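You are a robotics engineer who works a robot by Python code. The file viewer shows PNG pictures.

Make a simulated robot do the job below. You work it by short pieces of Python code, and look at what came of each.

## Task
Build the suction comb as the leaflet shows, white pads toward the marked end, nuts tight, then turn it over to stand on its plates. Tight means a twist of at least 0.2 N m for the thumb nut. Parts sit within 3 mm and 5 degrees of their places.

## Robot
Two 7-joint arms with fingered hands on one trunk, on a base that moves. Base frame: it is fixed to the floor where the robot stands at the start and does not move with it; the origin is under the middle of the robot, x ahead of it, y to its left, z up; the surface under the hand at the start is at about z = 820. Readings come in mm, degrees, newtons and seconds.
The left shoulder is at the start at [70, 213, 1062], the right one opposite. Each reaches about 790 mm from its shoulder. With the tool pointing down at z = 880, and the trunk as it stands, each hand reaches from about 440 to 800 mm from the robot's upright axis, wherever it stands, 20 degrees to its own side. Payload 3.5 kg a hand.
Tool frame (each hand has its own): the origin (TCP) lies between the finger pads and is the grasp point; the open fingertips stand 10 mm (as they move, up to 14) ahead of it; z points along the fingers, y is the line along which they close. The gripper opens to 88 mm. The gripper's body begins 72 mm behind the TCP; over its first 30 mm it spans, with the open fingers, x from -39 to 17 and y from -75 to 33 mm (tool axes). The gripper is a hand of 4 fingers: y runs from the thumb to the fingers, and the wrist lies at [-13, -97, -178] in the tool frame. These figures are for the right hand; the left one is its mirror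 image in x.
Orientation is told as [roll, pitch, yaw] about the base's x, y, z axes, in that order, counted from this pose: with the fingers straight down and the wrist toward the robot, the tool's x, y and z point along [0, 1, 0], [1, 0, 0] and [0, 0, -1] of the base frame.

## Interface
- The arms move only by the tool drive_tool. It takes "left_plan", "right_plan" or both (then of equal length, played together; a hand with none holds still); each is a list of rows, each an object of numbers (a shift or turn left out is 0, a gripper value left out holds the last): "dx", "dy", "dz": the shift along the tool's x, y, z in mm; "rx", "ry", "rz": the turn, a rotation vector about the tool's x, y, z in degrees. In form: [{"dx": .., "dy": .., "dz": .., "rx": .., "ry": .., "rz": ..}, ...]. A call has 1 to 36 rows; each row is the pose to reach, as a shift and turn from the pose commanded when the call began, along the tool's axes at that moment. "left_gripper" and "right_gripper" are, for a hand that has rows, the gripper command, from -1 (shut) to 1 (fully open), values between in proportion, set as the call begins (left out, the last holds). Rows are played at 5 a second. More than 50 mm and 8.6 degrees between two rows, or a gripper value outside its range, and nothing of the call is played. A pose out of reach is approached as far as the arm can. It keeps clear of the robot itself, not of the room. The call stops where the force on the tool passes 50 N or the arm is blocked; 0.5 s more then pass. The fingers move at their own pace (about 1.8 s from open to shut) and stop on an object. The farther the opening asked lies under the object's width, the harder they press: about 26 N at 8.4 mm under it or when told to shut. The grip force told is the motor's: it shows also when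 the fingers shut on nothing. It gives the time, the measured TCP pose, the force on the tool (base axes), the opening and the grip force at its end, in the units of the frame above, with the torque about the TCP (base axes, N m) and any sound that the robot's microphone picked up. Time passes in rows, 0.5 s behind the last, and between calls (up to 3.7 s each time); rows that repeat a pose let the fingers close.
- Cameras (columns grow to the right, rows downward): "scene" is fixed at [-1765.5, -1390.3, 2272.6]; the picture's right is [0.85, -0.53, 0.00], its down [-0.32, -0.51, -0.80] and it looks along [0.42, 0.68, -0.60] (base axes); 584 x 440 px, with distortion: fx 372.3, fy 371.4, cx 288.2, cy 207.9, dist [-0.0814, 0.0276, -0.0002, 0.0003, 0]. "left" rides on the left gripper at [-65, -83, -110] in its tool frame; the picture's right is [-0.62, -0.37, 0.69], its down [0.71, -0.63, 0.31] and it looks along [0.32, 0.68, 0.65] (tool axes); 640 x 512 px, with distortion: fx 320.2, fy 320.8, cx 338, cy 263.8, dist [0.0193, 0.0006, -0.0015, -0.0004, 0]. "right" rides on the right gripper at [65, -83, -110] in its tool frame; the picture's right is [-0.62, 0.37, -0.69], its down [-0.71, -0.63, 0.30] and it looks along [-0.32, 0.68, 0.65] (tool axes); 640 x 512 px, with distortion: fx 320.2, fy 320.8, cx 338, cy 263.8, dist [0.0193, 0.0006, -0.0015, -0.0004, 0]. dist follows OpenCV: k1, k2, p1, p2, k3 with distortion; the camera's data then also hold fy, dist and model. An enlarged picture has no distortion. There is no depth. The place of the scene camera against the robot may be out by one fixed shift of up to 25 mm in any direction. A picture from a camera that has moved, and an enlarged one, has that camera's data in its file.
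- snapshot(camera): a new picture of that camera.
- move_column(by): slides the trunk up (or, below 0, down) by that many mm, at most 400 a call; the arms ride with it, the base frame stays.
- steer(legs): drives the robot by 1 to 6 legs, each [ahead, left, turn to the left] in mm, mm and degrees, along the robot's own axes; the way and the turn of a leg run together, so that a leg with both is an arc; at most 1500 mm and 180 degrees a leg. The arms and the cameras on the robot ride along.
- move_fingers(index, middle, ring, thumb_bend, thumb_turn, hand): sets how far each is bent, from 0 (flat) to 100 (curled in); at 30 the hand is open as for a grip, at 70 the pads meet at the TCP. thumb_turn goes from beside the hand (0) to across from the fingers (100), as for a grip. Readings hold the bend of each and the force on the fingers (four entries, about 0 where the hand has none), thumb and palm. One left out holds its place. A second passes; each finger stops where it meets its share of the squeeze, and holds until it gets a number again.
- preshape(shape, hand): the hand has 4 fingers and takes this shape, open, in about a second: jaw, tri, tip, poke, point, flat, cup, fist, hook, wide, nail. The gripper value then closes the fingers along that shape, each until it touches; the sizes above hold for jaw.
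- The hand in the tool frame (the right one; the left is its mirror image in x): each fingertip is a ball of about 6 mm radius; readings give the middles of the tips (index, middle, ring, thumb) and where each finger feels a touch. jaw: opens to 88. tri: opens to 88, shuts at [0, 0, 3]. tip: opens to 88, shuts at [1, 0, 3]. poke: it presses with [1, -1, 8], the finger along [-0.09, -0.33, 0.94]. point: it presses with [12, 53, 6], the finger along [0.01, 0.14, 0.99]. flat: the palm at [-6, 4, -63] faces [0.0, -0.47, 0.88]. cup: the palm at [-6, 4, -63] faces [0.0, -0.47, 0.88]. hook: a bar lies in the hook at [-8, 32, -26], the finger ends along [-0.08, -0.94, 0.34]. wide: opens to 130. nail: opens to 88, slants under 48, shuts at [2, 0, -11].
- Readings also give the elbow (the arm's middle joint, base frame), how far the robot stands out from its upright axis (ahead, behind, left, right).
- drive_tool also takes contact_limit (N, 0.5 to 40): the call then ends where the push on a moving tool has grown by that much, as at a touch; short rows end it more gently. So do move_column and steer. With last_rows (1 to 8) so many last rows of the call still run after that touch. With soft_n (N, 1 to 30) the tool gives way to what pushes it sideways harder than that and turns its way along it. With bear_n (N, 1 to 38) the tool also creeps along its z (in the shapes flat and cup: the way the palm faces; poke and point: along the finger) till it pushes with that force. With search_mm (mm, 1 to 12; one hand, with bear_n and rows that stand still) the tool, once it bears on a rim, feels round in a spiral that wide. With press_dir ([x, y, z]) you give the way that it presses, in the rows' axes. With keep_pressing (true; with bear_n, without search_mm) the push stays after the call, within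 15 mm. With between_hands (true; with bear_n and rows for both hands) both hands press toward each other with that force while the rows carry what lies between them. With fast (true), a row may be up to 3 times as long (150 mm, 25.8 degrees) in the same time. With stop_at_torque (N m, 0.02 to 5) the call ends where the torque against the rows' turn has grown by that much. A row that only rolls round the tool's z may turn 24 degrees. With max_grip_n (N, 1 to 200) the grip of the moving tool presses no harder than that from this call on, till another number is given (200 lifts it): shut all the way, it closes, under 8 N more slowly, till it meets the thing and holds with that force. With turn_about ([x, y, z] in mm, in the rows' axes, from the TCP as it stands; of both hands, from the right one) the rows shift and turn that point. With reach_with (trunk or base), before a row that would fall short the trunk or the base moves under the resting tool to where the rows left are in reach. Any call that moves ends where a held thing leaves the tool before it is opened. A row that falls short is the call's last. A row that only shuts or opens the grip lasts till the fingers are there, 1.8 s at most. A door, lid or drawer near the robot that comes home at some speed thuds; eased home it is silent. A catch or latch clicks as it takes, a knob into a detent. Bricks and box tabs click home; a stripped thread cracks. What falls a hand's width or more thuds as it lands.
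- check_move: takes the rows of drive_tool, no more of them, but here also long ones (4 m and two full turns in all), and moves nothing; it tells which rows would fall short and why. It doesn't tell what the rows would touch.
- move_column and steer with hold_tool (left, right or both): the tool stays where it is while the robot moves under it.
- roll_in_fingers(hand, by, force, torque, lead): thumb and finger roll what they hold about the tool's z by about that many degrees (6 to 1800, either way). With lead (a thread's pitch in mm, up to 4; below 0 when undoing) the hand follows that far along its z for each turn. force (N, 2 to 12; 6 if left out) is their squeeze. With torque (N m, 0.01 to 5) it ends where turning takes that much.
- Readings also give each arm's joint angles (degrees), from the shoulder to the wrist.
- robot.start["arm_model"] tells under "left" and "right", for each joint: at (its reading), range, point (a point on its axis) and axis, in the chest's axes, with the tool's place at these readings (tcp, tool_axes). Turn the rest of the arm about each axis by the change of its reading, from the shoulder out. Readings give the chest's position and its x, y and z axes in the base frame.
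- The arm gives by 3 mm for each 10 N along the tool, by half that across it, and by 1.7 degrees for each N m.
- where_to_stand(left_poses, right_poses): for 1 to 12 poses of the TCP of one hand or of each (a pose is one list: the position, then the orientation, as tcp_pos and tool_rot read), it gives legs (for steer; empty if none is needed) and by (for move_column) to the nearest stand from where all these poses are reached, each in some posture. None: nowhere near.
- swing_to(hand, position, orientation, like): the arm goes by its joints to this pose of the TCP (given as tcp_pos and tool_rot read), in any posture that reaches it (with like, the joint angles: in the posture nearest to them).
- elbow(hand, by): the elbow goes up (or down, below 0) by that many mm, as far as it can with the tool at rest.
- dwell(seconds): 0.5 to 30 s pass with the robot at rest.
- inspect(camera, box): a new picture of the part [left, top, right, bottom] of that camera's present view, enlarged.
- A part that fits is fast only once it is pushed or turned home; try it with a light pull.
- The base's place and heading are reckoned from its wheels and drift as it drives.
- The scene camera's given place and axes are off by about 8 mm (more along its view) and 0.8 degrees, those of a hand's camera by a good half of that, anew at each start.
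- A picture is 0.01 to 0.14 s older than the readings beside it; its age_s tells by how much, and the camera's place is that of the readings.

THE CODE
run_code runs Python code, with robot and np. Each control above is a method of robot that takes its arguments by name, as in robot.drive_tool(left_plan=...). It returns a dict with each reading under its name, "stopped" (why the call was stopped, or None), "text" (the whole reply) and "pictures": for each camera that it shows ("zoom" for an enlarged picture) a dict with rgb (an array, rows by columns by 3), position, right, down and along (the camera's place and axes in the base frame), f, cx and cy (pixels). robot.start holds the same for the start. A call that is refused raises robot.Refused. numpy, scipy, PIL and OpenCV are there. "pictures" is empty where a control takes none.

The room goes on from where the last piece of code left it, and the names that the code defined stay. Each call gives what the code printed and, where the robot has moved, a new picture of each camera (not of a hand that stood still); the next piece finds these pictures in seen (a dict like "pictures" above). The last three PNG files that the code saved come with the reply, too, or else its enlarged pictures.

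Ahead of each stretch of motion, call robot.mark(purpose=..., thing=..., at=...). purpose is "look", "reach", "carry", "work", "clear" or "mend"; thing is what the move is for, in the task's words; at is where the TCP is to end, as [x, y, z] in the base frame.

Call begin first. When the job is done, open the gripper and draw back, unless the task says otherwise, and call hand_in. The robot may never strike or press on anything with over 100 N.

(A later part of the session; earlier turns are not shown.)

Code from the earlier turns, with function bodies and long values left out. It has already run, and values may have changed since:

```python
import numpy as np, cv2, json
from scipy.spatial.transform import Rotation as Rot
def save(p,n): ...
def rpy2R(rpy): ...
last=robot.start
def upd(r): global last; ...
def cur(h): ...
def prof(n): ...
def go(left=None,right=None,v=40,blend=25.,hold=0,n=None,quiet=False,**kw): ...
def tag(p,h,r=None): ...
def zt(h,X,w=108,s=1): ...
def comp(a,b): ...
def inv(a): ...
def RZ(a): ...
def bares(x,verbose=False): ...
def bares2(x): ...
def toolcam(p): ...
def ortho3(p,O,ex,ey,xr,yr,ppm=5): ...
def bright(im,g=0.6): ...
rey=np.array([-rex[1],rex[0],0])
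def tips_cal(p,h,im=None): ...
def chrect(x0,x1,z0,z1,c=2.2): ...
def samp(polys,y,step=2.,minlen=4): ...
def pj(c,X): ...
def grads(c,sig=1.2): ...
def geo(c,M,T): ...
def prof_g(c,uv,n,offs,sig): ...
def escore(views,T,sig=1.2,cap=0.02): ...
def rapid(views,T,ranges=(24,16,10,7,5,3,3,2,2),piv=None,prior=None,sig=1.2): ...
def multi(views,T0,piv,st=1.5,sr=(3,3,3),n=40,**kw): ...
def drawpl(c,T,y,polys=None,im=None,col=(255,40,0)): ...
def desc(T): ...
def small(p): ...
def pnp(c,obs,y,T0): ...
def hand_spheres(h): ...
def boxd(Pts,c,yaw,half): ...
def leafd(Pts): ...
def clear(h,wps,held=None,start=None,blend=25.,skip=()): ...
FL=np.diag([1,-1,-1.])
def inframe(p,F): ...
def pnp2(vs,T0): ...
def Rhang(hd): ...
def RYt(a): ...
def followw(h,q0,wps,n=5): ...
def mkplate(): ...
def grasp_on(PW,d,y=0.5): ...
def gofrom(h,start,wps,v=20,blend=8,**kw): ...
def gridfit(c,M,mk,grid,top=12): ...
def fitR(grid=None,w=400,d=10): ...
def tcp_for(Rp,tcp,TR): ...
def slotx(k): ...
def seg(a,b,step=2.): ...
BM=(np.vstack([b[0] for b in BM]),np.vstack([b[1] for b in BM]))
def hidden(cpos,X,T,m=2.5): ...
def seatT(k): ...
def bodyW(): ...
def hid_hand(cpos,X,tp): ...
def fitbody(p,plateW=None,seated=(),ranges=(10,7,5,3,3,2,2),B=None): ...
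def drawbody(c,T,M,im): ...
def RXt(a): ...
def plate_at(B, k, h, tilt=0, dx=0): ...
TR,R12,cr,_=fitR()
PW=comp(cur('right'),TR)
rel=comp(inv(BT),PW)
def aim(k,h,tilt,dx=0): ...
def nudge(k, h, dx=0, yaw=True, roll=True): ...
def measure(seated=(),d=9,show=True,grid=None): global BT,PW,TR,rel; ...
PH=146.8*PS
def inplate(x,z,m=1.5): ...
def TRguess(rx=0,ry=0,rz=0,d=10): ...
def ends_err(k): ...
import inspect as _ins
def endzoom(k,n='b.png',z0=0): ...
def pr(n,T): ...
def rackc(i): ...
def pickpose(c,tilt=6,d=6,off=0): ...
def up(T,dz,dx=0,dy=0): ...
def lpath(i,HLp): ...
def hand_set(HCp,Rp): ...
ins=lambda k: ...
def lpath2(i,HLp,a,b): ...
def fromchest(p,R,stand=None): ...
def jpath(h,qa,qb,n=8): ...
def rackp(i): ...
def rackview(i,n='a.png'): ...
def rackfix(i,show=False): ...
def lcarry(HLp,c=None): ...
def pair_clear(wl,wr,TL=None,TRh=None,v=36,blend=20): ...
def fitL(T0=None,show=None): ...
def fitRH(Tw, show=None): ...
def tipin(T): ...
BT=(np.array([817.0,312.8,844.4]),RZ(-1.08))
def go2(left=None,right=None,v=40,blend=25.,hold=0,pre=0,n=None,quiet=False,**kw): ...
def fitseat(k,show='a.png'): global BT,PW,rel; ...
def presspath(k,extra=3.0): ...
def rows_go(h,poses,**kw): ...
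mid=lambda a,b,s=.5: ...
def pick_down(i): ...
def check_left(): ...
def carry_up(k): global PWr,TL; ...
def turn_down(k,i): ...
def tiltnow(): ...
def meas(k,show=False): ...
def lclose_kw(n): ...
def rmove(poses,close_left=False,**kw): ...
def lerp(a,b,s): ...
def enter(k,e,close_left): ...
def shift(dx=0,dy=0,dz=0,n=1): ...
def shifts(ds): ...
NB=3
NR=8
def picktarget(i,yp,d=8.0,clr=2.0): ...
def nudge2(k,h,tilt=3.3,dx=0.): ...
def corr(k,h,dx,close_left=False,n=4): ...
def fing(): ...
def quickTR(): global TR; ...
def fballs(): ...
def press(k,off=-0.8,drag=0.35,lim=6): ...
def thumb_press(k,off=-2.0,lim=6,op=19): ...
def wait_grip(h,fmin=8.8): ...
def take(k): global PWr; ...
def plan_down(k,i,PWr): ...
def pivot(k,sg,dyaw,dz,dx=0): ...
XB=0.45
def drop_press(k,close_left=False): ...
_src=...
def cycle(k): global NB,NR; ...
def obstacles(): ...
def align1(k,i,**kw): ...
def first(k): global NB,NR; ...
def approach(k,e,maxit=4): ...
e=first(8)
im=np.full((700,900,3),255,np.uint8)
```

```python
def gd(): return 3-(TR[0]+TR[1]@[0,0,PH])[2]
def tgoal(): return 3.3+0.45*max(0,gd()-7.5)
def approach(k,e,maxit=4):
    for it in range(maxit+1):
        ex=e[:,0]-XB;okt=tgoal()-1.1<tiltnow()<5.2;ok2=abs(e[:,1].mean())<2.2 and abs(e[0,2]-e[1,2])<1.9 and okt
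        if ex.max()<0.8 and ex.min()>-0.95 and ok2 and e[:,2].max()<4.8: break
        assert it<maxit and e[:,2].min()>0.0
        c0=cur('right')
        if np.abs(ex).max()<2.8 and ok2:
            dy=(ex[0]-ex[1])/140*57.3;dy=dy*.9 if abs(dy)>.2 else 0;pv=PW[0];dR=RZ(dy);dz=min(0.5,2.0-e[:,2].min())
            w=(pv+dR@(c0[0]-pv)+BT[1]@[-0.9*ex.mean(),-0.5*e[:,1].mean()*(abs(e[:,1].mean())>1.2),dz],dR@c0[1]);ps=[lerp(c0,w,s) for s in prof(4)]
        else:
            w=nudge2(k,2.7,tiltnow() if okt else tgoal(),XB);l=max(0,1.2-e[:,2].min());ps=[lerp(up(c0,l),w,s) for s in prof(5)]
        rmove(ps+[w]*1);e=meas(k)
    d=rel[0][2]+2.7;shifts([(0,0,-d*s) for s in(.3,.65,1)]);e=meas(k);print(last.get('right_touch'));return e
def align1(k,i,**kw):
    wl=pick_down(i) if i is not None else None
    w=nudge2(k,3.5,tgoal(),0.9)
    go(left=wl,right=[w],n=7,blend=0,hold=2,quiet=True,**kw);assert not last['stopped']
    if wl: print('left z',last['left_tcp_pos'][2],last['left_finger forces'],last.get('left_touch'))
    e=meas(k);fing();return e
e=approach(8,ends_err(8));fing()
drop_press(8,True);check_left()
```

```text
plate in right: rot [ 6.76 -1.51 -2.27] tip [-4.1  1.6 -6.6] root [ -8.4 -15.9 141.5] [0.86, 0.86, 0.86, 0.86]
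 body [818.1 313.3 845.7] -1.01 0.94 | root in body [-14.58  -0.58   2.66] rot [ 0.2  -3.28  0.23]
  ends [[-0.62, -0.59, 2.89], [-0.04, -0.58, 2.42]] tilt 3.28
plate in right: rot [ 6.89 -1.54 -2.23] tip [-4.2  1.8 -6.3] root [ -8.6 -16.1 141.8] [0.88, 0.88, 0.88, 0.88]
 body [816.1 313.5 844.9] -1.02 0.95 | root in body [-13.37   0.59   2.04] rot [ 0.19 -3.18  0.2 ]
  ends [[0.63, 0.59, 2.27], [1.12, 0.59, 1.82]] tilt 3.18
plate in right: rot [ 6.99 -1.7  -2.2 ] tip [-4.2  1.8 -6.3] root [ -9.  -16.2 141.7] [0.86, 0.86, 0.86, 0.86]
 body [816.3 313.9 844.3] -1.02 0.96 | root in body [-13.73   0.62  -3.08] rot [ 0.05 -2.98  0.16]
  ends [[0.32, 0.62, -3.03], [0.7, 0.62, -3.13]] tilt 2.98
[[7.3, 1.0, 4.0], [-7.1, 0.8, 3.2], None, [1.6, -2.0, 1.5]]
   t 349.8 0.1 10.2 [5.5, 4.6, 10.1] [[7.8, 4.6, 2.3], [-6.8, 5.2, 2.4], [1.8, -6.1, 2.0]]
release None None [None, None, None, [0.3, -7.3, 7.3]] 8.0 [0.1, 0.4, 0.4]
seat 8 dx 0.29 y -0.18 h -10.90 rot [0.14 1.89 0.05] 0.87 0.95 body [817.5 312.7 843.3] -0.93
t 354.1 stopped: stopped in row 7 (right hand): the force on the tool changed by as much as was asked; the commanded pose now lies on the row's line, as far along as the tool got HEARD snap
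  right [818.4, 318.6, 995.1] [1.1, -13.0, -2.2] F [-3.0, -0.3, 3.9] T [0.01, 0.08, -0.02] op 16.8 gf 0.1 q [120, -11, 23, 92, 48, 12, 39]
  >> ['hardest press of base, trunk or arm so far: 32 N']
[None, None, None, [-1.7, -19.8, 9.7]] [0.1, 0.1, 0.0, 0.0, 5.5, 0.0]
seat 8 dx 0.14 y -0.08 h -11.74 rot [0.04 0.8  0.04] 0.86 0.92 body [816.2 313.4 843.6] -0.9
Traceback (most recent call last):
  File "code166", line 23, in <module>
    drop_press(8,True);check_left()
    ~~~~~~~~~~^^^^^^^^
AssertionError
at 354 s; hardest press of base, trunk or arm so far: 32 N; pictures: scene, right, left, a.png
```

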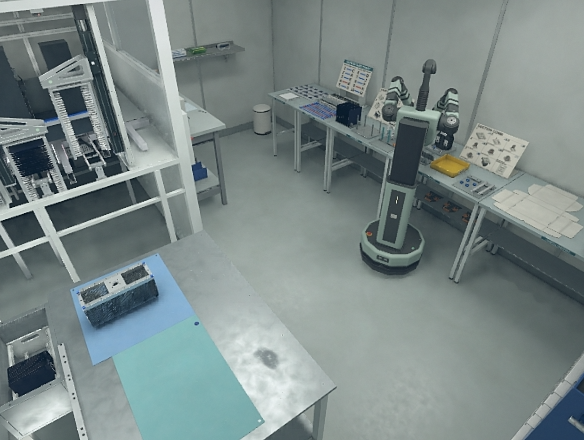

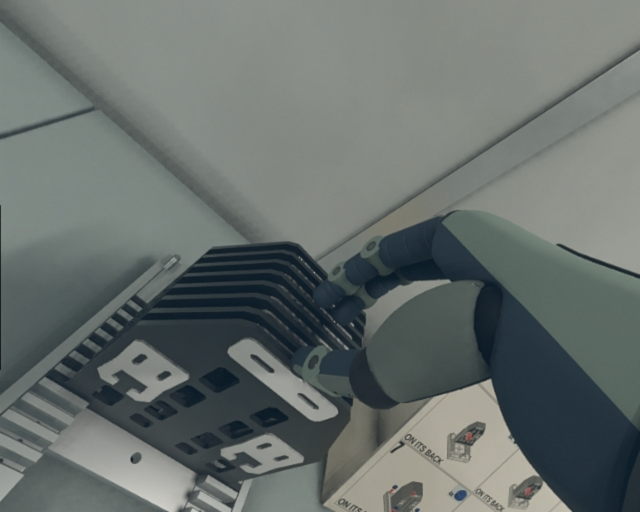

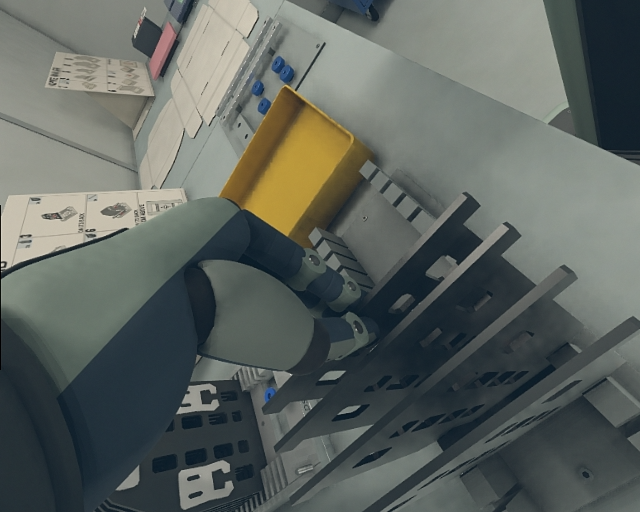

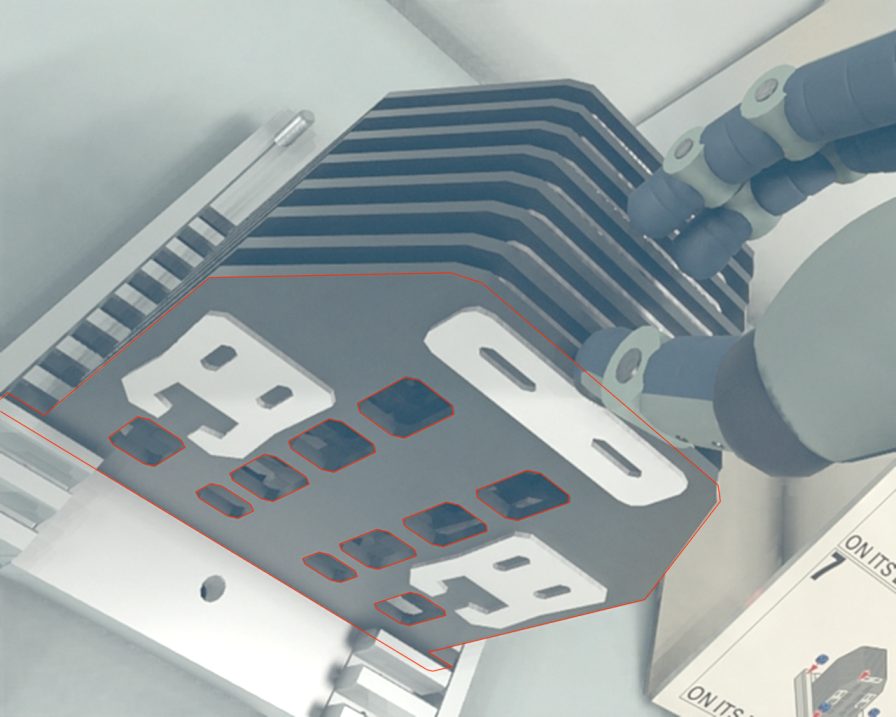

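```python
_src=_src.replace('h<-11.8','h<-11.3').replace("zzz","");exec(_src)
def plan_down(k,i,PWr):
    tp=tipin(PWr);Tn=comp(inv(cur('right')),PWr);w0=Rot.from_matrix(Tn[1]@FL).as_rotvec(degrees=True)
    Rm=Rot.from_rotvec([6.2,w0[1]-4.2,w0[2]*.5],degrees=True).as_matrix()@FL
    TRe=(np.array([tp[0]+.5,1.2,tp[2]+.8])-Rm@[0,0,PH],Rm);B=bodyW()
    fin=comp(plate_at(B,k,22 if k<10 else 28,3.7,-12),inv(TRe));w1=comp(plate_at(B,k,65 if k<10 else 72,3.7,-30),inv(TRe));t,R=cur('right')
    wr=[(t+PWr[1][:,2]*10,R),w1,fin]
    tl,Rl=cur('left');wl=[(tl-PWr[1][:,2]*28,Rl)]
    if i is not None:
        pk=pickpose(rackp(i)+rey*1.0,off=1.5);c=pk[0]
        wl+=[(np.array([c[0]+10,c[1]+.45*(466-c[1]),1150]),rpy2R([48,-8,-108])),up(pk,62,0,4),up(pk,22)]
    return wl,wr,TRe
def pick_down(i):
    yp=rackfix(i);assert -4.5<yp<3.5,yp
    tg=picktarget(i,yp,clr=2.3);d=tg[0]-cur('left')[0];assert np.linalg.norm(d[:2])<6 and -32<d[2]<-12,d
    return [up(tg,13),tg]
check_left()
e=first(9);e=approach(9,e);drop_press(9,True);check_left()
```

```text
left forces [7.3, 5.3, 0.0, 0.1, 12.0, 0.0] op 0.0
pair 30
left forces [7.2, 5.3, 0.0, 0.0, 12.6, 0.0] op 0.0
plate in left: rot [  6.7 -10.5  -3.4] root [ 1.7  0.5 -4.4] tip [-25.9 -15.9 141.3] [0.87, 0.87, 0.87, 0.87]
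tip in right tool [ 7.4 -9.2 46.5] vs left cam [ 6.7 -9.7 45.3] rot [-1.  -1.3 -2. ] [0.91, 0.91, 0.91, 0.91]
tip in right tool [-0.8  0.7 -6.7] vs left cam [-0.  -0.  -5.1] rot [ 3.7  0.4 -0.6] [0.82, 0.82, 0.82, 0.82]
right forces [6.2, 3.7, 0.1, 0.0, 9.9, 0.1]
tip in right tool [-1.1 -0.6 -7.5] vs left cam [-1.   2.  -8.3] rot [ 2.9  0.6 -2.4] [0.83, 0.83, 0.83, 0.83]
{('held', 'stack'): (18, 1.0, 2), ('held', 'body'): (-6, 1.0, 0), ('hand', 'stack'): (29, 1.0, 0)} 36
t 369.7 stopped: None 
  left [537.3, 399.4, 999.6] [-0.2, 5.8, -86.9] F [0.3, 0.0, -0.5] T [-0.02, 0.01, -0.02] op 12.8 gf 0.0 q [129, 13, 25, 112, -3, -30, -104]
  right [774.0, 317.4, 1007.6] [3.9, -10.0, -2.8] F [0.0, -0.3, 0.3] T [0.0, -0.03, 0.02] op 0.1 gf 12.1 q [126, -10, 28, 103, 50, 13, 46]
  >> ['hardest press of base, trunk or arm so far: 32 N']
plate in right: rot [ 5.73 -1.92 -5.35] tip [-0.2 -0.1 -6.7] root [ -5.9 -14.8 141.7] [0.84, 0.84, 0.84, 0.84]
 body [817.2 314.2 845.4] -0.93 0.94 | root in body [-33.04   5.95  20.06] rot [ 1.42 -4.46  3.82]
[[-14.04, 5.78, 21.61], [-4.57, 6.13, 18.51]]
   t 369.7 0.1 12.1 [6.4, 4.6, 11.0] [[7.9, 1.9, 4.0], [-8.0, 3.8, 2.6], [0.1, -6.9, 2.6]]
   t 370.6 0.1 10.9 [6.5, 4.7, 11.2] [[7.9, 1.9, 4.0], [-8.0, 3.8, 2.6], [0.1, -6.9, 2.6]]
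plate in right: rot [ 5.87 -1.94 -5.35] tip [-0.2 -0.1 -6.7] root [ -5.9 -15.1 141.6] [0.83, 0.83, 0.83, 0.83]
 body [817.3 314.3 845.5] -0.93 0.95 | root in body [-33.23   5.97  20.09] rot [ 1.41 -4.32  3.82]
  ends [[-14.22, 5.79, 21.63], [-4.77, 6.14, 18.55]] tilt 4.32
rack plate y 0.25 ratio 1.38
left z 972.4 [0.0, 0.0, 0.1, 0.0, 0.0, 0.0] None
plate in right: rot [ 5.88 -1.79 -5.36] tip [-0.1 -0.2 -6.9] root [ -5.5 -15.2 141.4] [0.84, 0.84, 0.84, 0.84]
 body [817.1 314.4 845.1] -1.03 0.94 | root in body [-23.31  -0.04   4.47] rot [ 0.05 -3.97  0.15]
  ends [[0.24, -0.04, 4.52], [0.61, -0.04, 4.42]] tilt 3.97
   t 372.5 0.1 11.3 [6.3, 4.7, 11.1] [[7.9, 1.9, 4.0], [-8.0, 3.8, 2.6], [0.1, -6.9, 2.6]]
plate in right: rot [ 5.78 -1.79 -5.31] tip [-0.2 -0.  -6.6] root [ -5.5 -14.8 141.7] [0.86, 0.86, 0.86, 0.86]
 body [816.7 312.  844.3] -1.06 0.95 | root in body [-24.1    0.55  -1.3 ] rot [ 0.11 -4.08  0.13]
  ends [[-0.53, 0.54, -1.18], [-0.19, 0.55, -1.43]] tilt 4.08
[[8.4, -1.1, 3.2], [-7.9, 0.1, 1.7], None, [1.2, -2.8, 2.6]]
Traceback (most recent call last):
  File "code167", line 18, in <module>
    e=first(9);e=approach(9,e);drop_press(9,True);check_left()
                               ~~~~~~~~~~^^^^^^^^
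AssertionError
at 374 s; hardest press of base, trunk or arm so far: 32 N; pictures: scene, right, left, a.png
```

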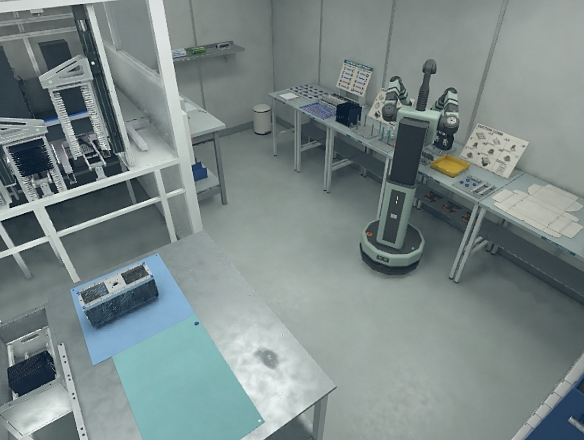

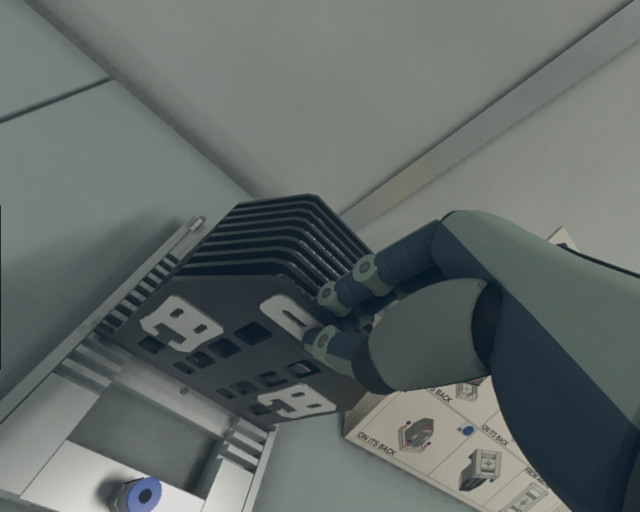

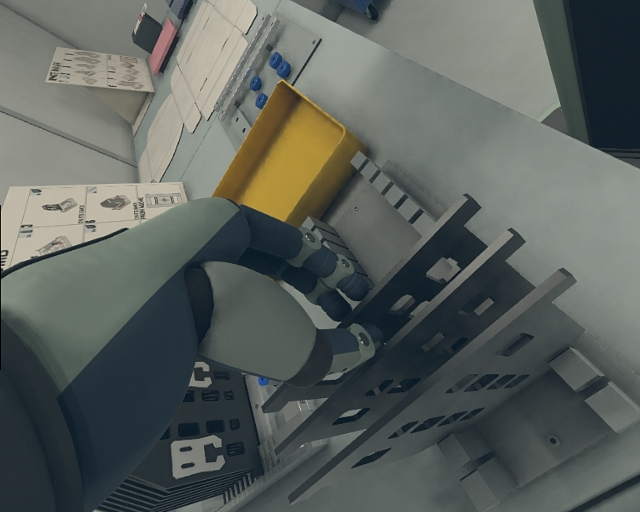

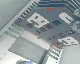

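```python
shifts([(0.5,0,-.8),(0.5,0,-1.6)]);e=meas(9);endzoom(9);assert e[:,2].max()<-1.8
drop_press(9,True);check_left()
```

```text
plate in right: rot [ 5.64 -1.67 -5.27] tip [-0.3 -0.  -6.6] root [ -5.3 -14.5 141.8] [0.85, 0.85, 0.85, 0.85]
 body [817.4 312.6 845.6] -1.06 0.94 | root in body [-23.73   0.43  -3.54] rot [ 0.2  -4.22  0.1 ]
  ends [[-0.13, 0.43, -3.31], [0.14, 0.43, -3.78]] tilt 4.22
release None None [None, None, None, [0.1, -6.6, 7.3]] 7.7 [-0.8, 0.2, 0.9]
seat 9 dx 0.50 y -0.39 h -11.37 rot [0.15 1.73 0.12] 0.84 0.94 body [816.7 314.2 844.2] -1.04
t 378.7 stopped: stopped in row 7 (right hand): the force on the tool changed by as much as was asked; the commanded pose now lies on the row's line, as far along as the tool got HEARD snap
  right [810.3, 315.0, 994.8] [1.5, -13.2, -3.7] F [-1.9, -0.8, 3.9] T [0.0, 0.17, 0.01] op 18.0 gf 0.0 q [119, -9, 26, 93, 53, 14, 40]
  >> ['hardest press of base, trunk or arm so far: 32 N']
[None, None, None, [-2.6, -18.1, 9.3]] [0.0, 0.0, 0.0, 0.0, 6.2, 0.0]
seat 9 dx 0.33 y -0.28 h -12.26 rot [0.2  1.35 0.12] 0.86 0.87 body [816.3 313.5 844.3] -1.0
left forces [5.2, 5.1, 0.1, 0.0, 10.2, 0.1] op 0.1
at 379 s; hardest press of base, trunk or arm so far: 32 N; pictures: scene, right, left, b.png, a.png
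```

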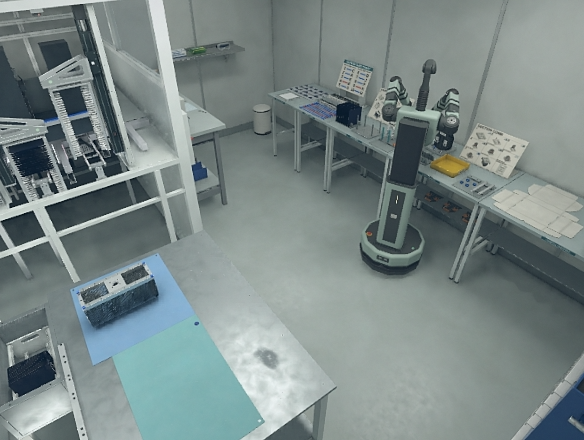

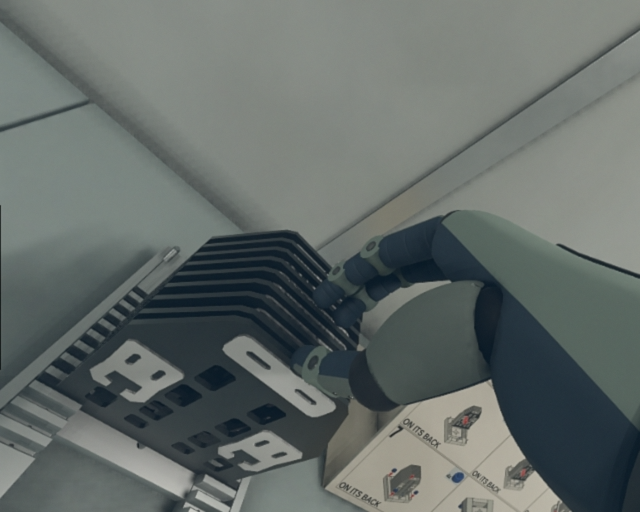

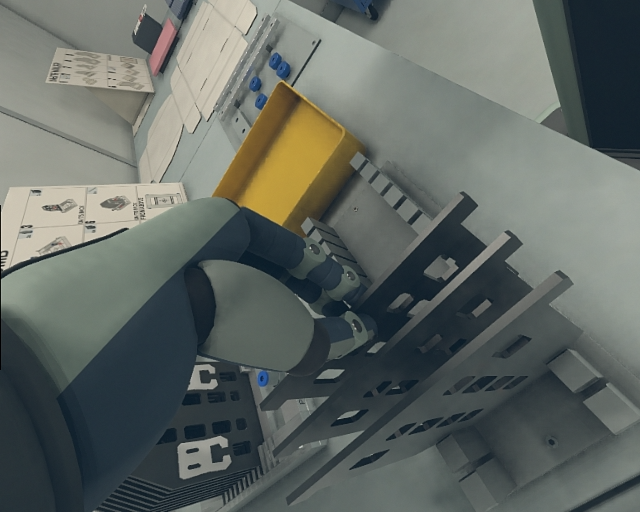

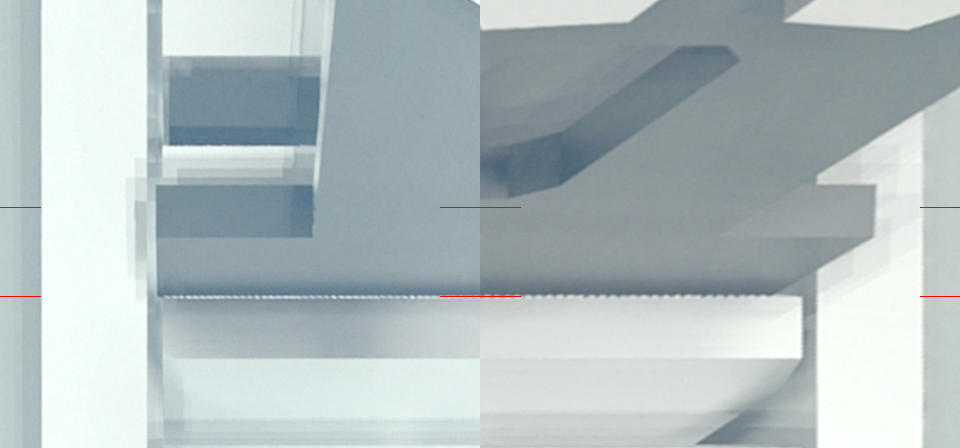

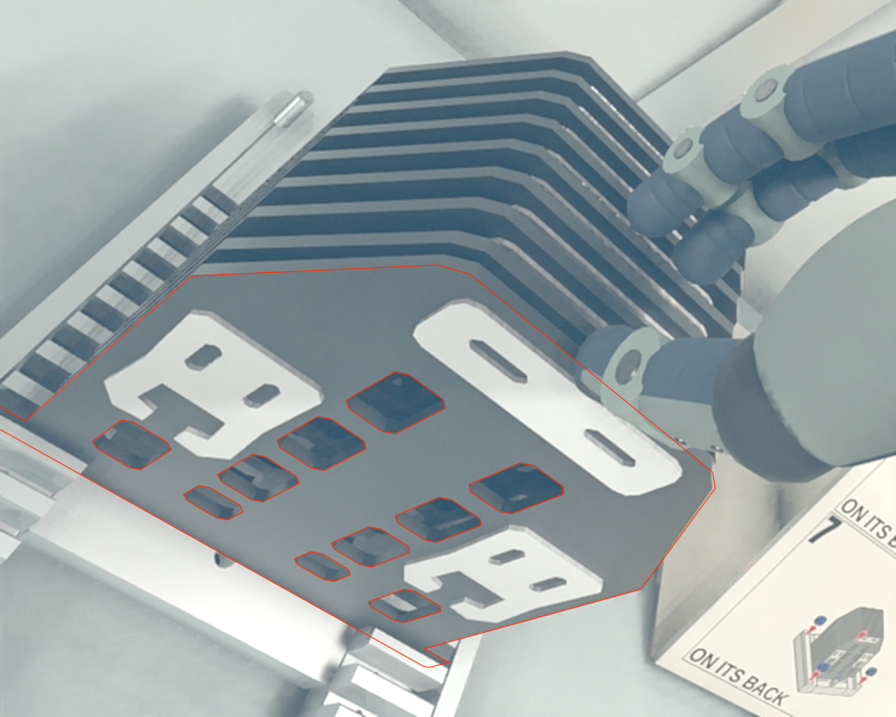

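```python
exec(_ins.getsource(take).replace('9.3,-0.5','8.6,0.0'))
def finish(k,e,close_left=True):
    e=approach(k,e)
    if -1.8<e[:,2].max()<-0.9 and abs(e[0,2]-e[1,2])<1: shifts([(0,0,-.8),(0,0,-1.5)]);e=meas(k)
    drop_press(k,close_left)
    if close_left: check_left()
finish(10,first(10))
```

```text
pair 30
left forces [5.0, 4.8, 0.1, 0.1, 10.0, 0.0] op 0.5
plate in left: rot [10.8 -8.5  0.5] root [ 2.7  1.5 -4.3] tip [-19.2 -26.4 140.6] [0.88, 0.88, 0.88, 0.88]
tip in right tool [14.3  1.2 45.8] vs left cam [13.7 -1.6 45.7] rot [ 3.7 -3.7 -5.3] [0.91, 0.91, 0.91, 0.91]
tip in right tool [-0.2  2.6 -4.6] vs left cam [ 0.8  2.6 -4.6] rot [ 4.2 -0.1  0.1] [0.83, 0.83, 0.83, 0.83]
right forces [5.2, 3.8, 0.1, 0.0, 9.0, 0.1]
tip in right tool [ 0.9 -0.1 -4.9] vs left cam [-0.2  2.9 -4.6] rot [ 3.  -0.4  0.2] [0.84, 0.84, 0.84, 0.84]
{('held', 'stack'): (18, 1.0, 2), ('held', 'body'): (0, 1.0, 0), ('hand', 'stack'): (35, 1.0, 0)} 34
t 393.4 stopped: None 
  left [534.8, 420.5, 998.9] [0.2, 6.1, -87.1] F [0.2, -0.4, 1.2] T [0.01, -0.01, 0.0] op 9.5 gf 0.0 q [129, 15, 23, 112, -2, -32, -108]
  right [764.2, 316.3, 1017.6] [4.8, -10.0, -1.2] F [-0.3, 0.1, 0.5] T [0.02, 0.0, 0.01] op 0.2 gf 11.2 q [128, -11, 28, 107, 48, 14, 47]
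  >> ['hardest press of base, trunk or arm so far: 32 N']
plate in right: rot [ 5.88 -6.22 -2.33] tip [ 1.5  0.5 -3.6] root [-14.9 -14.4 143.9] [0.87, 0.87, 0.87, 0.87]
 body [816.6 314.  847. ] -1.0 0.89 | root in body [-41.55  -1.48  25.58] rot [-1.66 -4.26  2.24]
[[-10.98, -1.57, 23.45], [-5.66, -1.4, 27.71]]
   t 393.4 0.2 11.2 [5.2, 4.0, 9.0] [[7.2, 4.6, 3.4], [-7.5, 5.0, 3.6], [-0.1, -7.1, 2.2]]
   t 394.2 0.1 9.0 [5.1, 4.0, 9.2] [[7.2, 4.6, 3.4], [-7.5, 5.0, 3.6], [0.7, -6.0, 2.3]]
plate in right: rot [ 6.36 -6.34 -2.33] tip [ 1.5  0.6 -3.6] root [-15.2 -15.6 143.8] [0.88, 0.88, 0.88, 0.88]
 body [816.6 314.1 847. ] -1.03 0.89 | root in body [-42.69  -1.84  25.2 ] rot [-1.78 -3.68  2.28]
  ends [[-12.16, -1.93, 22.95], [-6.75, -1.75, 27.46]] tilt 3.68
rack plate y 1.12 ratio 1.42
left z 973.6 [0.0, 0.0, 0.0, 0.0, 0.1, 0.0] None
plate in right: rot [ 6.27 -6.34 -2.32] tip [ 1.5  0.6 -3.5] root [-15.2 -15.3 143.9] [0.86, 0.86, 0.86, 0.86]
 body [815.8 313.1 844.6] -0.99 0.87 | root in body [-33.36  -0.96   5.58] rot [-0.3  -4.    0.45]
  ends [[-0.67, -0.96, 5.2], [0.41, -0.95, 5.96]] tilt 4.0
   t 396.1 0.1 9.6 [5.2, 4.0, 9.2] [[7.2, 4.6, 3.4], [-7.5, 5.0, 3.6], [0.7, -6.0, 2.3]]
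plate in right: rot [ 6.32 -6.45 -2.35] tip [ 1.6  0.6 -3.6] root [-15.5 -15.5 143.7] [0.88, 0.88, 0.88, 0.88]
 body [817.6 312.3 844.9] -1.0 0.91 | root in body [-33.46  -2.8    2.39] rot [-0.47 -3.89 -0.03]
  ends [[-0.18, -2.81, 1.82], [-0.28, -2.8, 2.96]] tilt 3.89
plate in right: rot [ 6.34 -6.62 -2.35] tip [ 1.6  0.6 -3.5] root [-15.9 -15.5 143.8] [0.87, 0.87, 0.87, 0.87]
 body [816.8 312.3 845.1] -1.02 0.9 | root in body [-33.26   0.49   2.55] rot [-0.07 -3.83 -0.54]
  ends [[0.64, 0.49, 2.49], [-0.69, 0.49, 2.62]] tilt 3.83
plate in right: rot [ 6.43 -6.53 -2.35] tip [ 1.6  0.6 -3.5] root [-15.7 -15.7 143.8] [0.88, 0.88, 0.88, 0.88]
 body [816.1 313.2 846. ] -1.09 0.89 | root in body [-31.83   1.4    1.47] rot [ 0.49 -3.74  0.01]
  ends [[1.37, 1.4, 2.07], [1.43, 1.4, 0.87]] tilt 3.74
plate in right: rot [ 6.55 -6.58 -2.33] tip [ 1.5  0.7 -3.5] root [-15.9 -16.  143.8] [0.87, 0.87, 0.87, 0.87]
 body [816.9 314.1 846.2] -1.03 0.91 | root in body [-33.48   0.29   1.61] rot [ 0.44 -3.6  -0.06]
  ends [[-0.19, 0.29, 2.14], [-0.29, 0.3, 1.07]] tilt 3.6
plate in right: rot [ 6.34 -6.43 -2.47] tip [ 1.6  0.6 -3.5] root [-15.5 -15.5 143.8] [0.86, 0.86, 0.86, 0.86]
 body [817.9 312.4 844.7] -1.11 0.89 | root in body [-33.05   1.01  -3.74] rot [ 0.62 -3.86  0.16]
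  ends [[-0.04, 1.01, -2.99], [0.4, 1.02, -4.49]] tilt 3.86
[[6.6, -0.2, 2.9], [-7.7, 1.2, 3.3], None, [-0.5, -2.2, 4.0]]
release None None [None, None, None, [-0.5, -7.4, 7.1]] 7.8 [-1.3, -0.4, 0.9]
seat 10 dx 0.55 y -0.33 h -11.49 rot [0.01 2.18 0.12] 0.86 0.92 body [816.8 313.  844.7] -0.94
t 406.4 stopped: stopped in row 7 (right hand): the force on the tool changed by as much as was asked; the commanded pose now lies on the row's line, as far along as the tool got HEARD snap
  right [801.5, 313.7, 995.1] [4.1, -12.8, -2.0] F [-3.2, 0.3, 4.2] T [0.0, 0.09, -0.03] op 19.4 gf 0.1 q [121, -8, 26, 98, 49, 18, 42]
  >> ['hardest press of base, trunk or arm so far: 32 N']
[None, None, None, [-2.1, -17.7, 9.1]] [0.0, 0.0, 0.0, 0.0, 5.2, 0.0]
seat 10 dx 0.46 y -0.31 h -12.55 rot [0.02 1.44 0.04] 0.87 0.83 body [817.3 312.7 845. ] -1.04
left forces [5.4, 5.4, 0.1, 0.0, 10.5, 0.1] op 0.0
at 406 s; hardest press of base, trunk or arm so far: 32 N; pictures: scene, right, left, a.png
```

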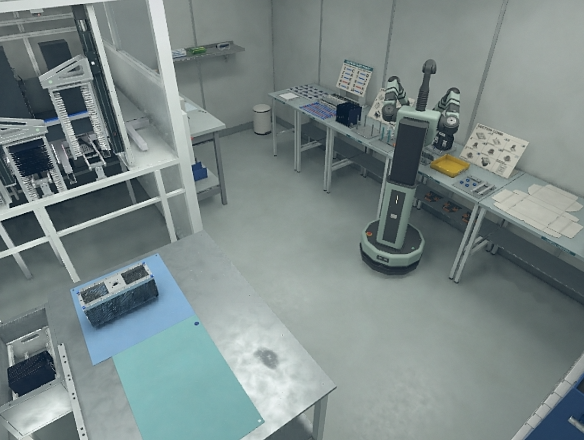

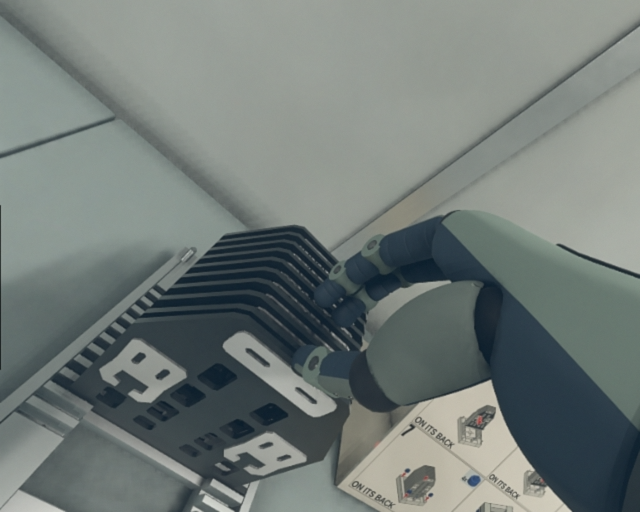

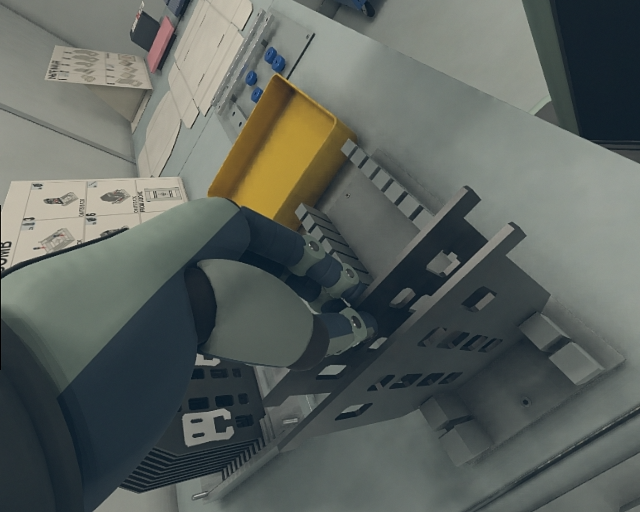

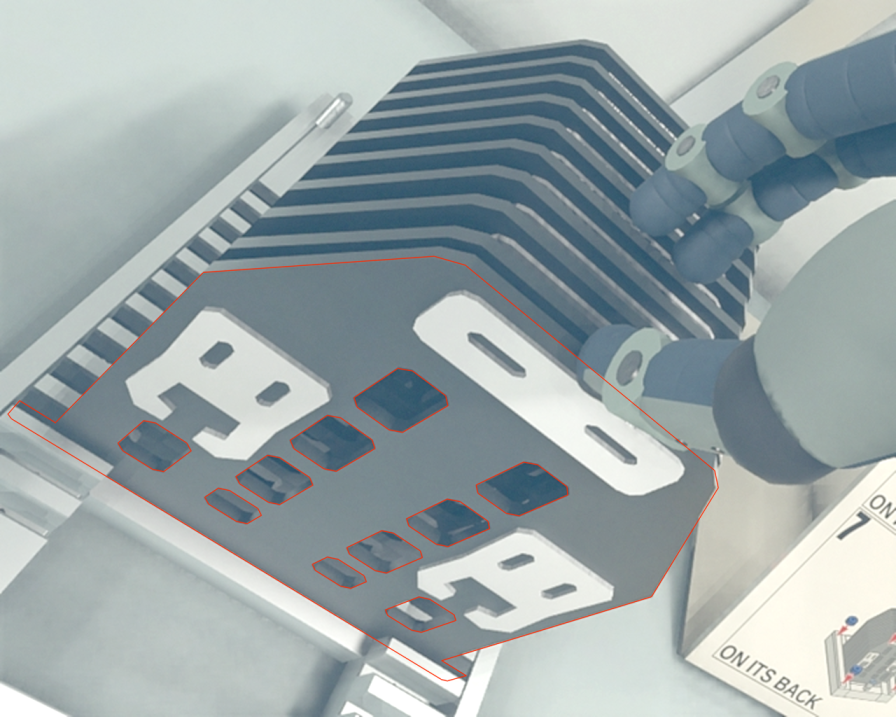

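```python
exec(_ins.getsource(approach).replace('ex.max()<0.8 and ex.min()>-0.95','ex.max()<0.95 and ex.min()>-1.1').replace('abs(e[:,1].mean())<2.2','abs(e[:,1].mean())<2.5').replace('e[:,2].max()<4.8','e[:,2].max()<5.5'))
finish(11,first(11))
```

```text
pair 30
left forces [5.8, 4.7, 0.0, 0.0, 10.7, 0.0] op 0.0
plate in left: rot [ 8.6 -8.2 -0.4] root [ 0.   2.6 -4.1] tip [-21.3 -19.7 141.9] [0.86, 0.86, 0.86, 0.86]
tip in right tool [10.9 -6.7 43.4] vs left cam [12.  -8.6 42.2] rot [ 1.2 -3.9 -4.4] [0.91, 0.91, 0.91, 0.91]
tip in right tool [ 0.4  1.6 -4.7] vs left cam [-0.4  1.2 -4.4] rot [ 4.1 -0.   1.4] [0.83, 0.83, 0.83, 0.83]
right forces [6.2, 6.1, 0.0, 0.0, 12.2, 0.0]
tip in right tool [ 0.1  0.5 -4.7] vs left cam [ 0.2  1.  -5. ] rot [3.5 0.  2.3] [0.85, 0.85, 0.85, 0.85]
{('held', 'stack'): (18, 1.0, 2), ('held', 'body'): (0, 1.0, 0), ('hand', 'stack'): (35, 1.0, 0)} 31
t 421.2 stopped: None 
  left [533.3, 441.5, 996.3] [0.0, 6.1, -86.9] F [0.7, 0.1, 0.5] T [0.0, 0.01, 0.01] op 10.5 gf 0.2 q [128, 18, 22, 110, 0, -34, -111]
  right [750.8, 310.5, 1017.6] [3.9, -9.8, 0.1] F [0.6, -0.2, -0.4] T [0.03, 0.02, 0.01] op 0.0 gf 11.5 q [131, -12, 28, 110, 47, 15, 49]
  >> ['hardest press of base, trunk or arm so far: 32 N']
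plate in right: rot [ 6.99 -2.85 -1.59] tip [ 0.5  0.8 -3.5] root [ -7.2 -17.3 144.4] [0.84, 0.84, 0.84, 0.84]
 body [816.2 314.1 845.4] -1.0 0.88 | root in body [-57.79  -1.93  26.83] rot [ 0.91 -2.89  3.  ]
[[-18.75, -2.03, 27.84], [-11.36, -1.82, 25.82]]
   t 421.2 0.0 11.5 [6.5, 5.3, 11.7] [[6.4, 4.1, 4.0], [-7.6, 3.4, 4.2], [0.6, -6.1, 2.5]]
   t 422.0 0.0 12.3 [6.2, 5.7, 12.0] [[7.0, 4.1, 3.9], [-8.4, 4.5, 3.4], [0.6, -6.1, 2.5]]
plate in right: rot [ 6.99 -3.18  0.89] tip [ 0.8  1.  -3.1] root [ -7.3 -17.2 144.8] [0.88, 0.88, 0.88, 0.88]
 body [816.2 314.1 845.4] -1.0 0.88 | root in body [-57.56  -1.9   26.48] rot [ 0.8  -2.81  0.52]
  ends [[-15.49, -1.91, 27.44], [-14.17, -1.89, 25.52]] tilt 2.81
rack plate y 1.38 ratio 1.52
left z 973.0 [0.0, 0.0, 0.0, 0.0, 0.0, 0.0] None
plate in right: rot [ 6.82 -3.05  1.51] tip [ 0.8  1.1 -3. ] root [ -6.9 -16.8 144.9] [0.88, 0.88, 0.88, 0.88]
 body [815.5 312.3 844. ] -1.04 0.83 | root in body [-42.     2.98   2.5 ] rot [ 0.35 -2.78 -0.56]
  ends [[1.39, 2.98, 2.95], [0.06, 2.98, 2.06]] tilt 2.78
   t 423.9 0.0 12.2 [6.2, 5.8, 12.0] [[6.8, 4.9, 3.6], [-8.4, 4.5, 3.4], [0.1, -6.4, 2.9]]
plate in right: rot [ 7.04 -3.09  1.54] tip [ 0.8  1.1 -3. ] root [ -7.  -17.3 144.9] [0.87, 0.87, 0.87, 0.87]
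 body [816.5 313.  845.5] -0.91 0.87 | root in body [-41.45  -0.51   3.9 ] rot [-0.14 -2.77 -0.08]
  ends [[1.38, -0.51, 3.74], [1.19, -0.51, 4.07]] tilt 2.77
plate in right: rot [ 7.22 -3.1   1.46] tip [ 0.8  1.1 -3. ] root [ -7.  -17.7 144.8] [0.87, 0.87, 0.87, 0.87]
 body [816.5 313.2 845.9] -1.11 0.89 | root in body [-41.46  -0.04  -4.93] rot [-0.08 -2.68  0.02]
  ends [[1.24, -0.04, -5.03], [1.29, -0.04, -4.83]] tilt 2.68
[[6.4, 0.5, 4.1], [-7.8, 1.1, 4.0], None, [0.1, -1.9, 2.7]]
release None None [None, None, None, [0.3, -8.1, 7.8]] 8.3 [-1.1, 0.7, 0.1]
seat 11 dx 0.70 y -0.27 h -11.64 rot [0.12 1.28 0.04] 0.86 0.84 body [816.1 313.9 844.5] -0.88
Traceback (most recent call last):
  File "code170", line 2, in <module>
    finish(11,first(11))
    ~~~~~~^^^^^^^^^^^^^^
  File "code169", line 5, in finish
    drop_press(k,close_left)
    ~~~~~~~~~~^^^^^^^^^^^^^^
AssertionError
at 429 s; hardest press of base, trunk or arm so far: 32 N; pictures: scene, right, left, a.png
```

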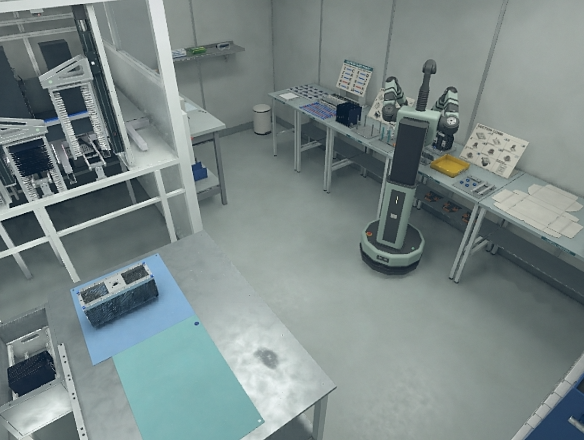

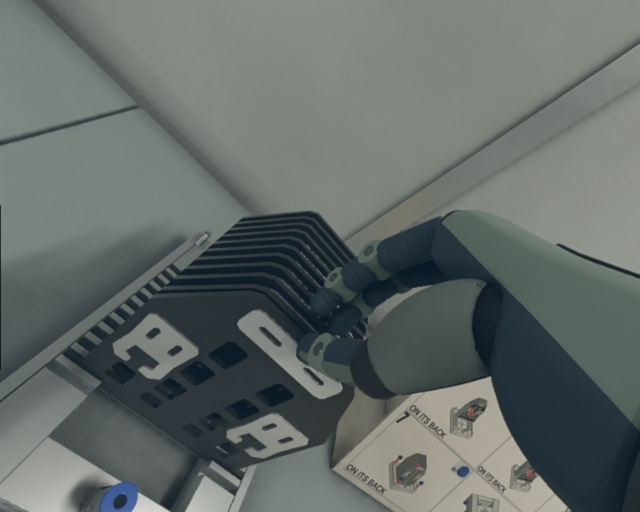

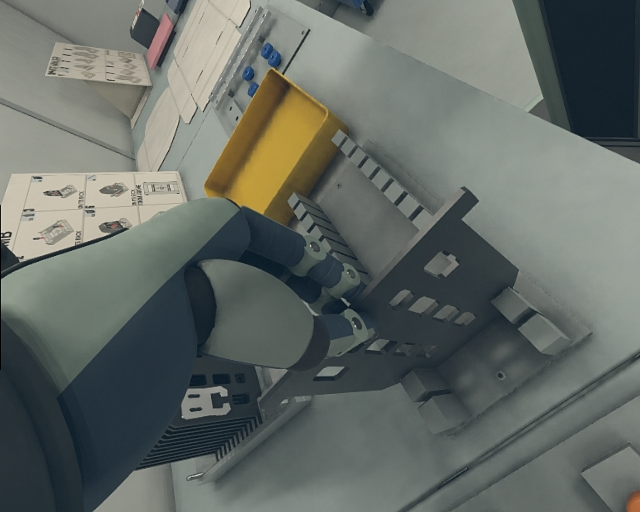

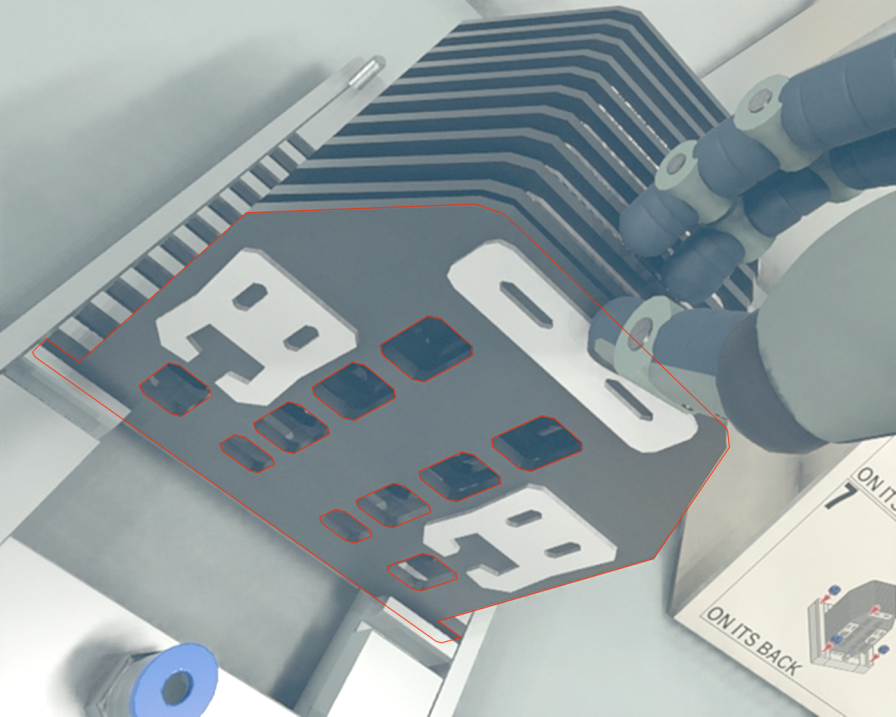

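```python
print(thumb_press(11,off=-0.5));fitseat(11);check_left()
```

```text
t 430.5 stopped: stopped in row 7 (right hand): the force on the tool changed by as much as was asked; the commanded pose now lies on the row's line, as far along as the tool got HEARD snap
  right [791.8, 314.3, 994.1] [1.7, -12.6, 0.2] F [1.5, 0.4, 0.9] T [0.02, 0.0, 0.0] op 19.7 gf 0.0 q [123, -11, 25, 100, 49, 16, 42]
  >> ['hardest press of base, trunk or arm so far: 32 N']
[None, None, None, [4.5, -18.3, 7.6]] [0.1, 0.0, 0.1, 0.1, 0.8, 0.0]
True
seat 11 dx 0.51 y -0.29 h -12.82 rot [0.19 0.12 0.06] 0.84 0.8 body [815.4 313.6 844.8] -1.04
left forces [5.4, 5.2, 0.1, 0.1, 10.3, 0.0] op 0.1
at 430 s; hardest press of base, trunk or arm so far: 32 N; pictures: scene, right, a.png
```

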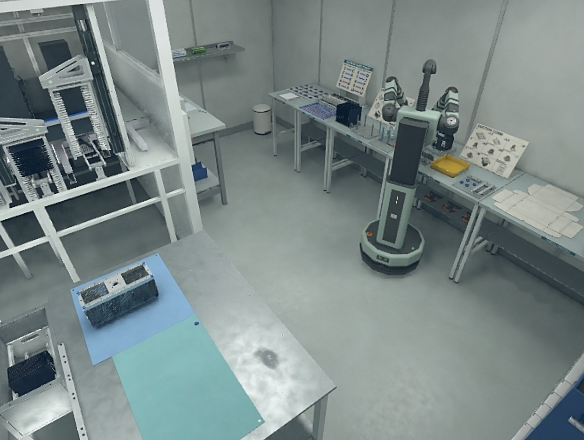

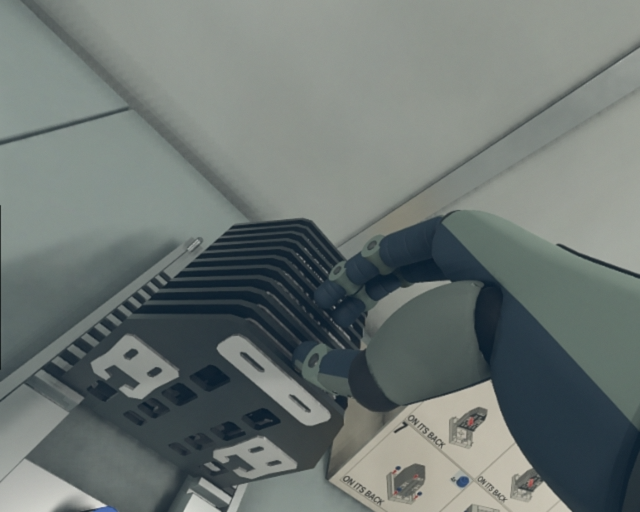

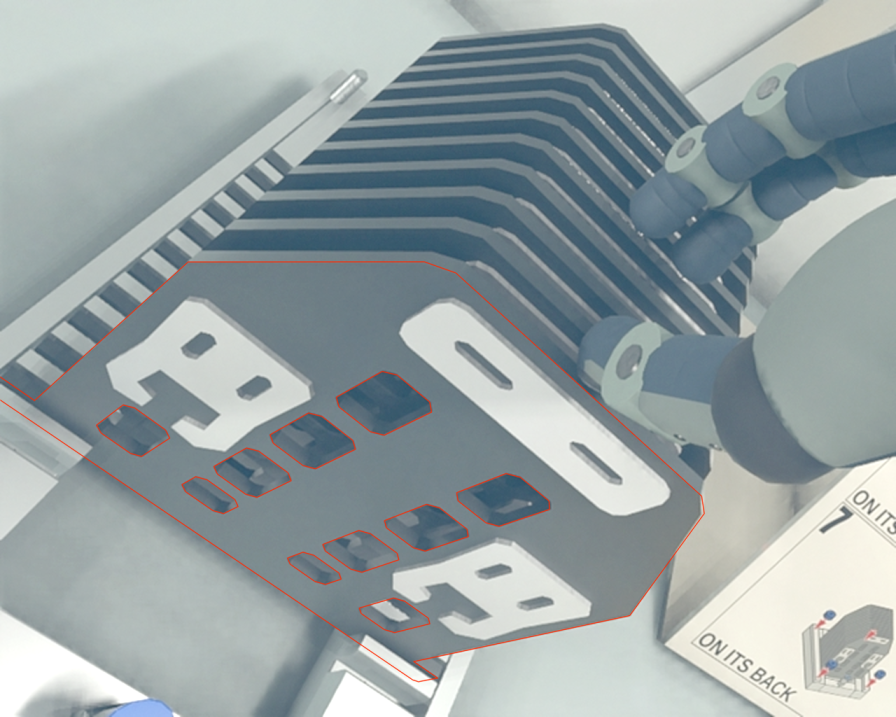

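```python
NB=11;NR=0;carry_up(12)
HPICS=[(tag(zt('left',cur('right')[0]+cur('right')[1]@[0,-20,-60],200),'left'),cur('right')),(tag(zt('right',cur('left')[0]+cur('left')[1]@[0,-20,-60],200),'right'),cur('left'))]
take(12);turn_down(12,None);fing();upd(robot.move_fingers(hand='right',ring=100));fing();meas(12,True)
```

```text
pair 30
left forces [5.8, 4.7, 0.0, 0.0, 10.7, 0.0] op 0.1
plate in left: rot [ 5.7 -8.4  2.2] root [ 1.6  1.3 -6. ] tip [-19.8 -14.  140.9] [0.86, 0.86, 0.86, 0.86]
tip in right tool [  9.  -10.3  47.7] vs left cam [  9.4 -11.6  48.5] rot [-1.5 -3.2 -8.1] [0.92, 0.92, 0.92, 0.92]
tip in right tool [-0.1  6.9 -5.7] vs left cam [ 0.3  2.6 -7.3] rot [ 6.1 -0.3  3.5] [0.84, 0.84, 0.84, 0.56]
tip in right tool [-0.3  1.2 -6.1] vs left cam [-0.9  1.2 -5.8] rot [ 6.  -0.2  3.4] [0.84, 0.84, 0.84, 0.84]
right forces [4.9, 4.9, 0.0, 0.0, 9.7, 0.0]
tip in right tool [-0.6  0.9 -6.2] vs left cam [-0.2  1.2 -5.9] rot [ 6.  -0.1  3.6] [0.86, 0.86, 0.86, 0.86]
{('held', 'stack'): (18, 1.0, 2), ('held', 'body'): (0, 1.0, 0), ('hand', 'stack'): (34, 1.0, 0)} 10
Traceback (most recent call last):
  File "code172", line 3, in <module>
    take(12);turn_down(12,None);fing();upd(robot.move_fingers(hand='right',ring=100));fing();meas(12,True)
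             ~~~~~~~~~^^^^^^^^^
  File "code124", line 14, in turn_down
    assert min(pc[2:])>15 and c.get(('held','stack'),(9,))[0]>=4 and c.get(('held','rack'),(99,))[0]>20
           ^^^^^^^^^^^^^^^^^^^^^^^^^^^^^^^^^^^^^^^^^^^^^^^^^^^^^^^^^^^^^^^^^^^^^^^^^^^^^^^^^^^^^^^^^^^^
AssertionError
at 440 s; hardest press of base, trunk or arm so far: 32 N; pictures: scene, right, left, a.png
```

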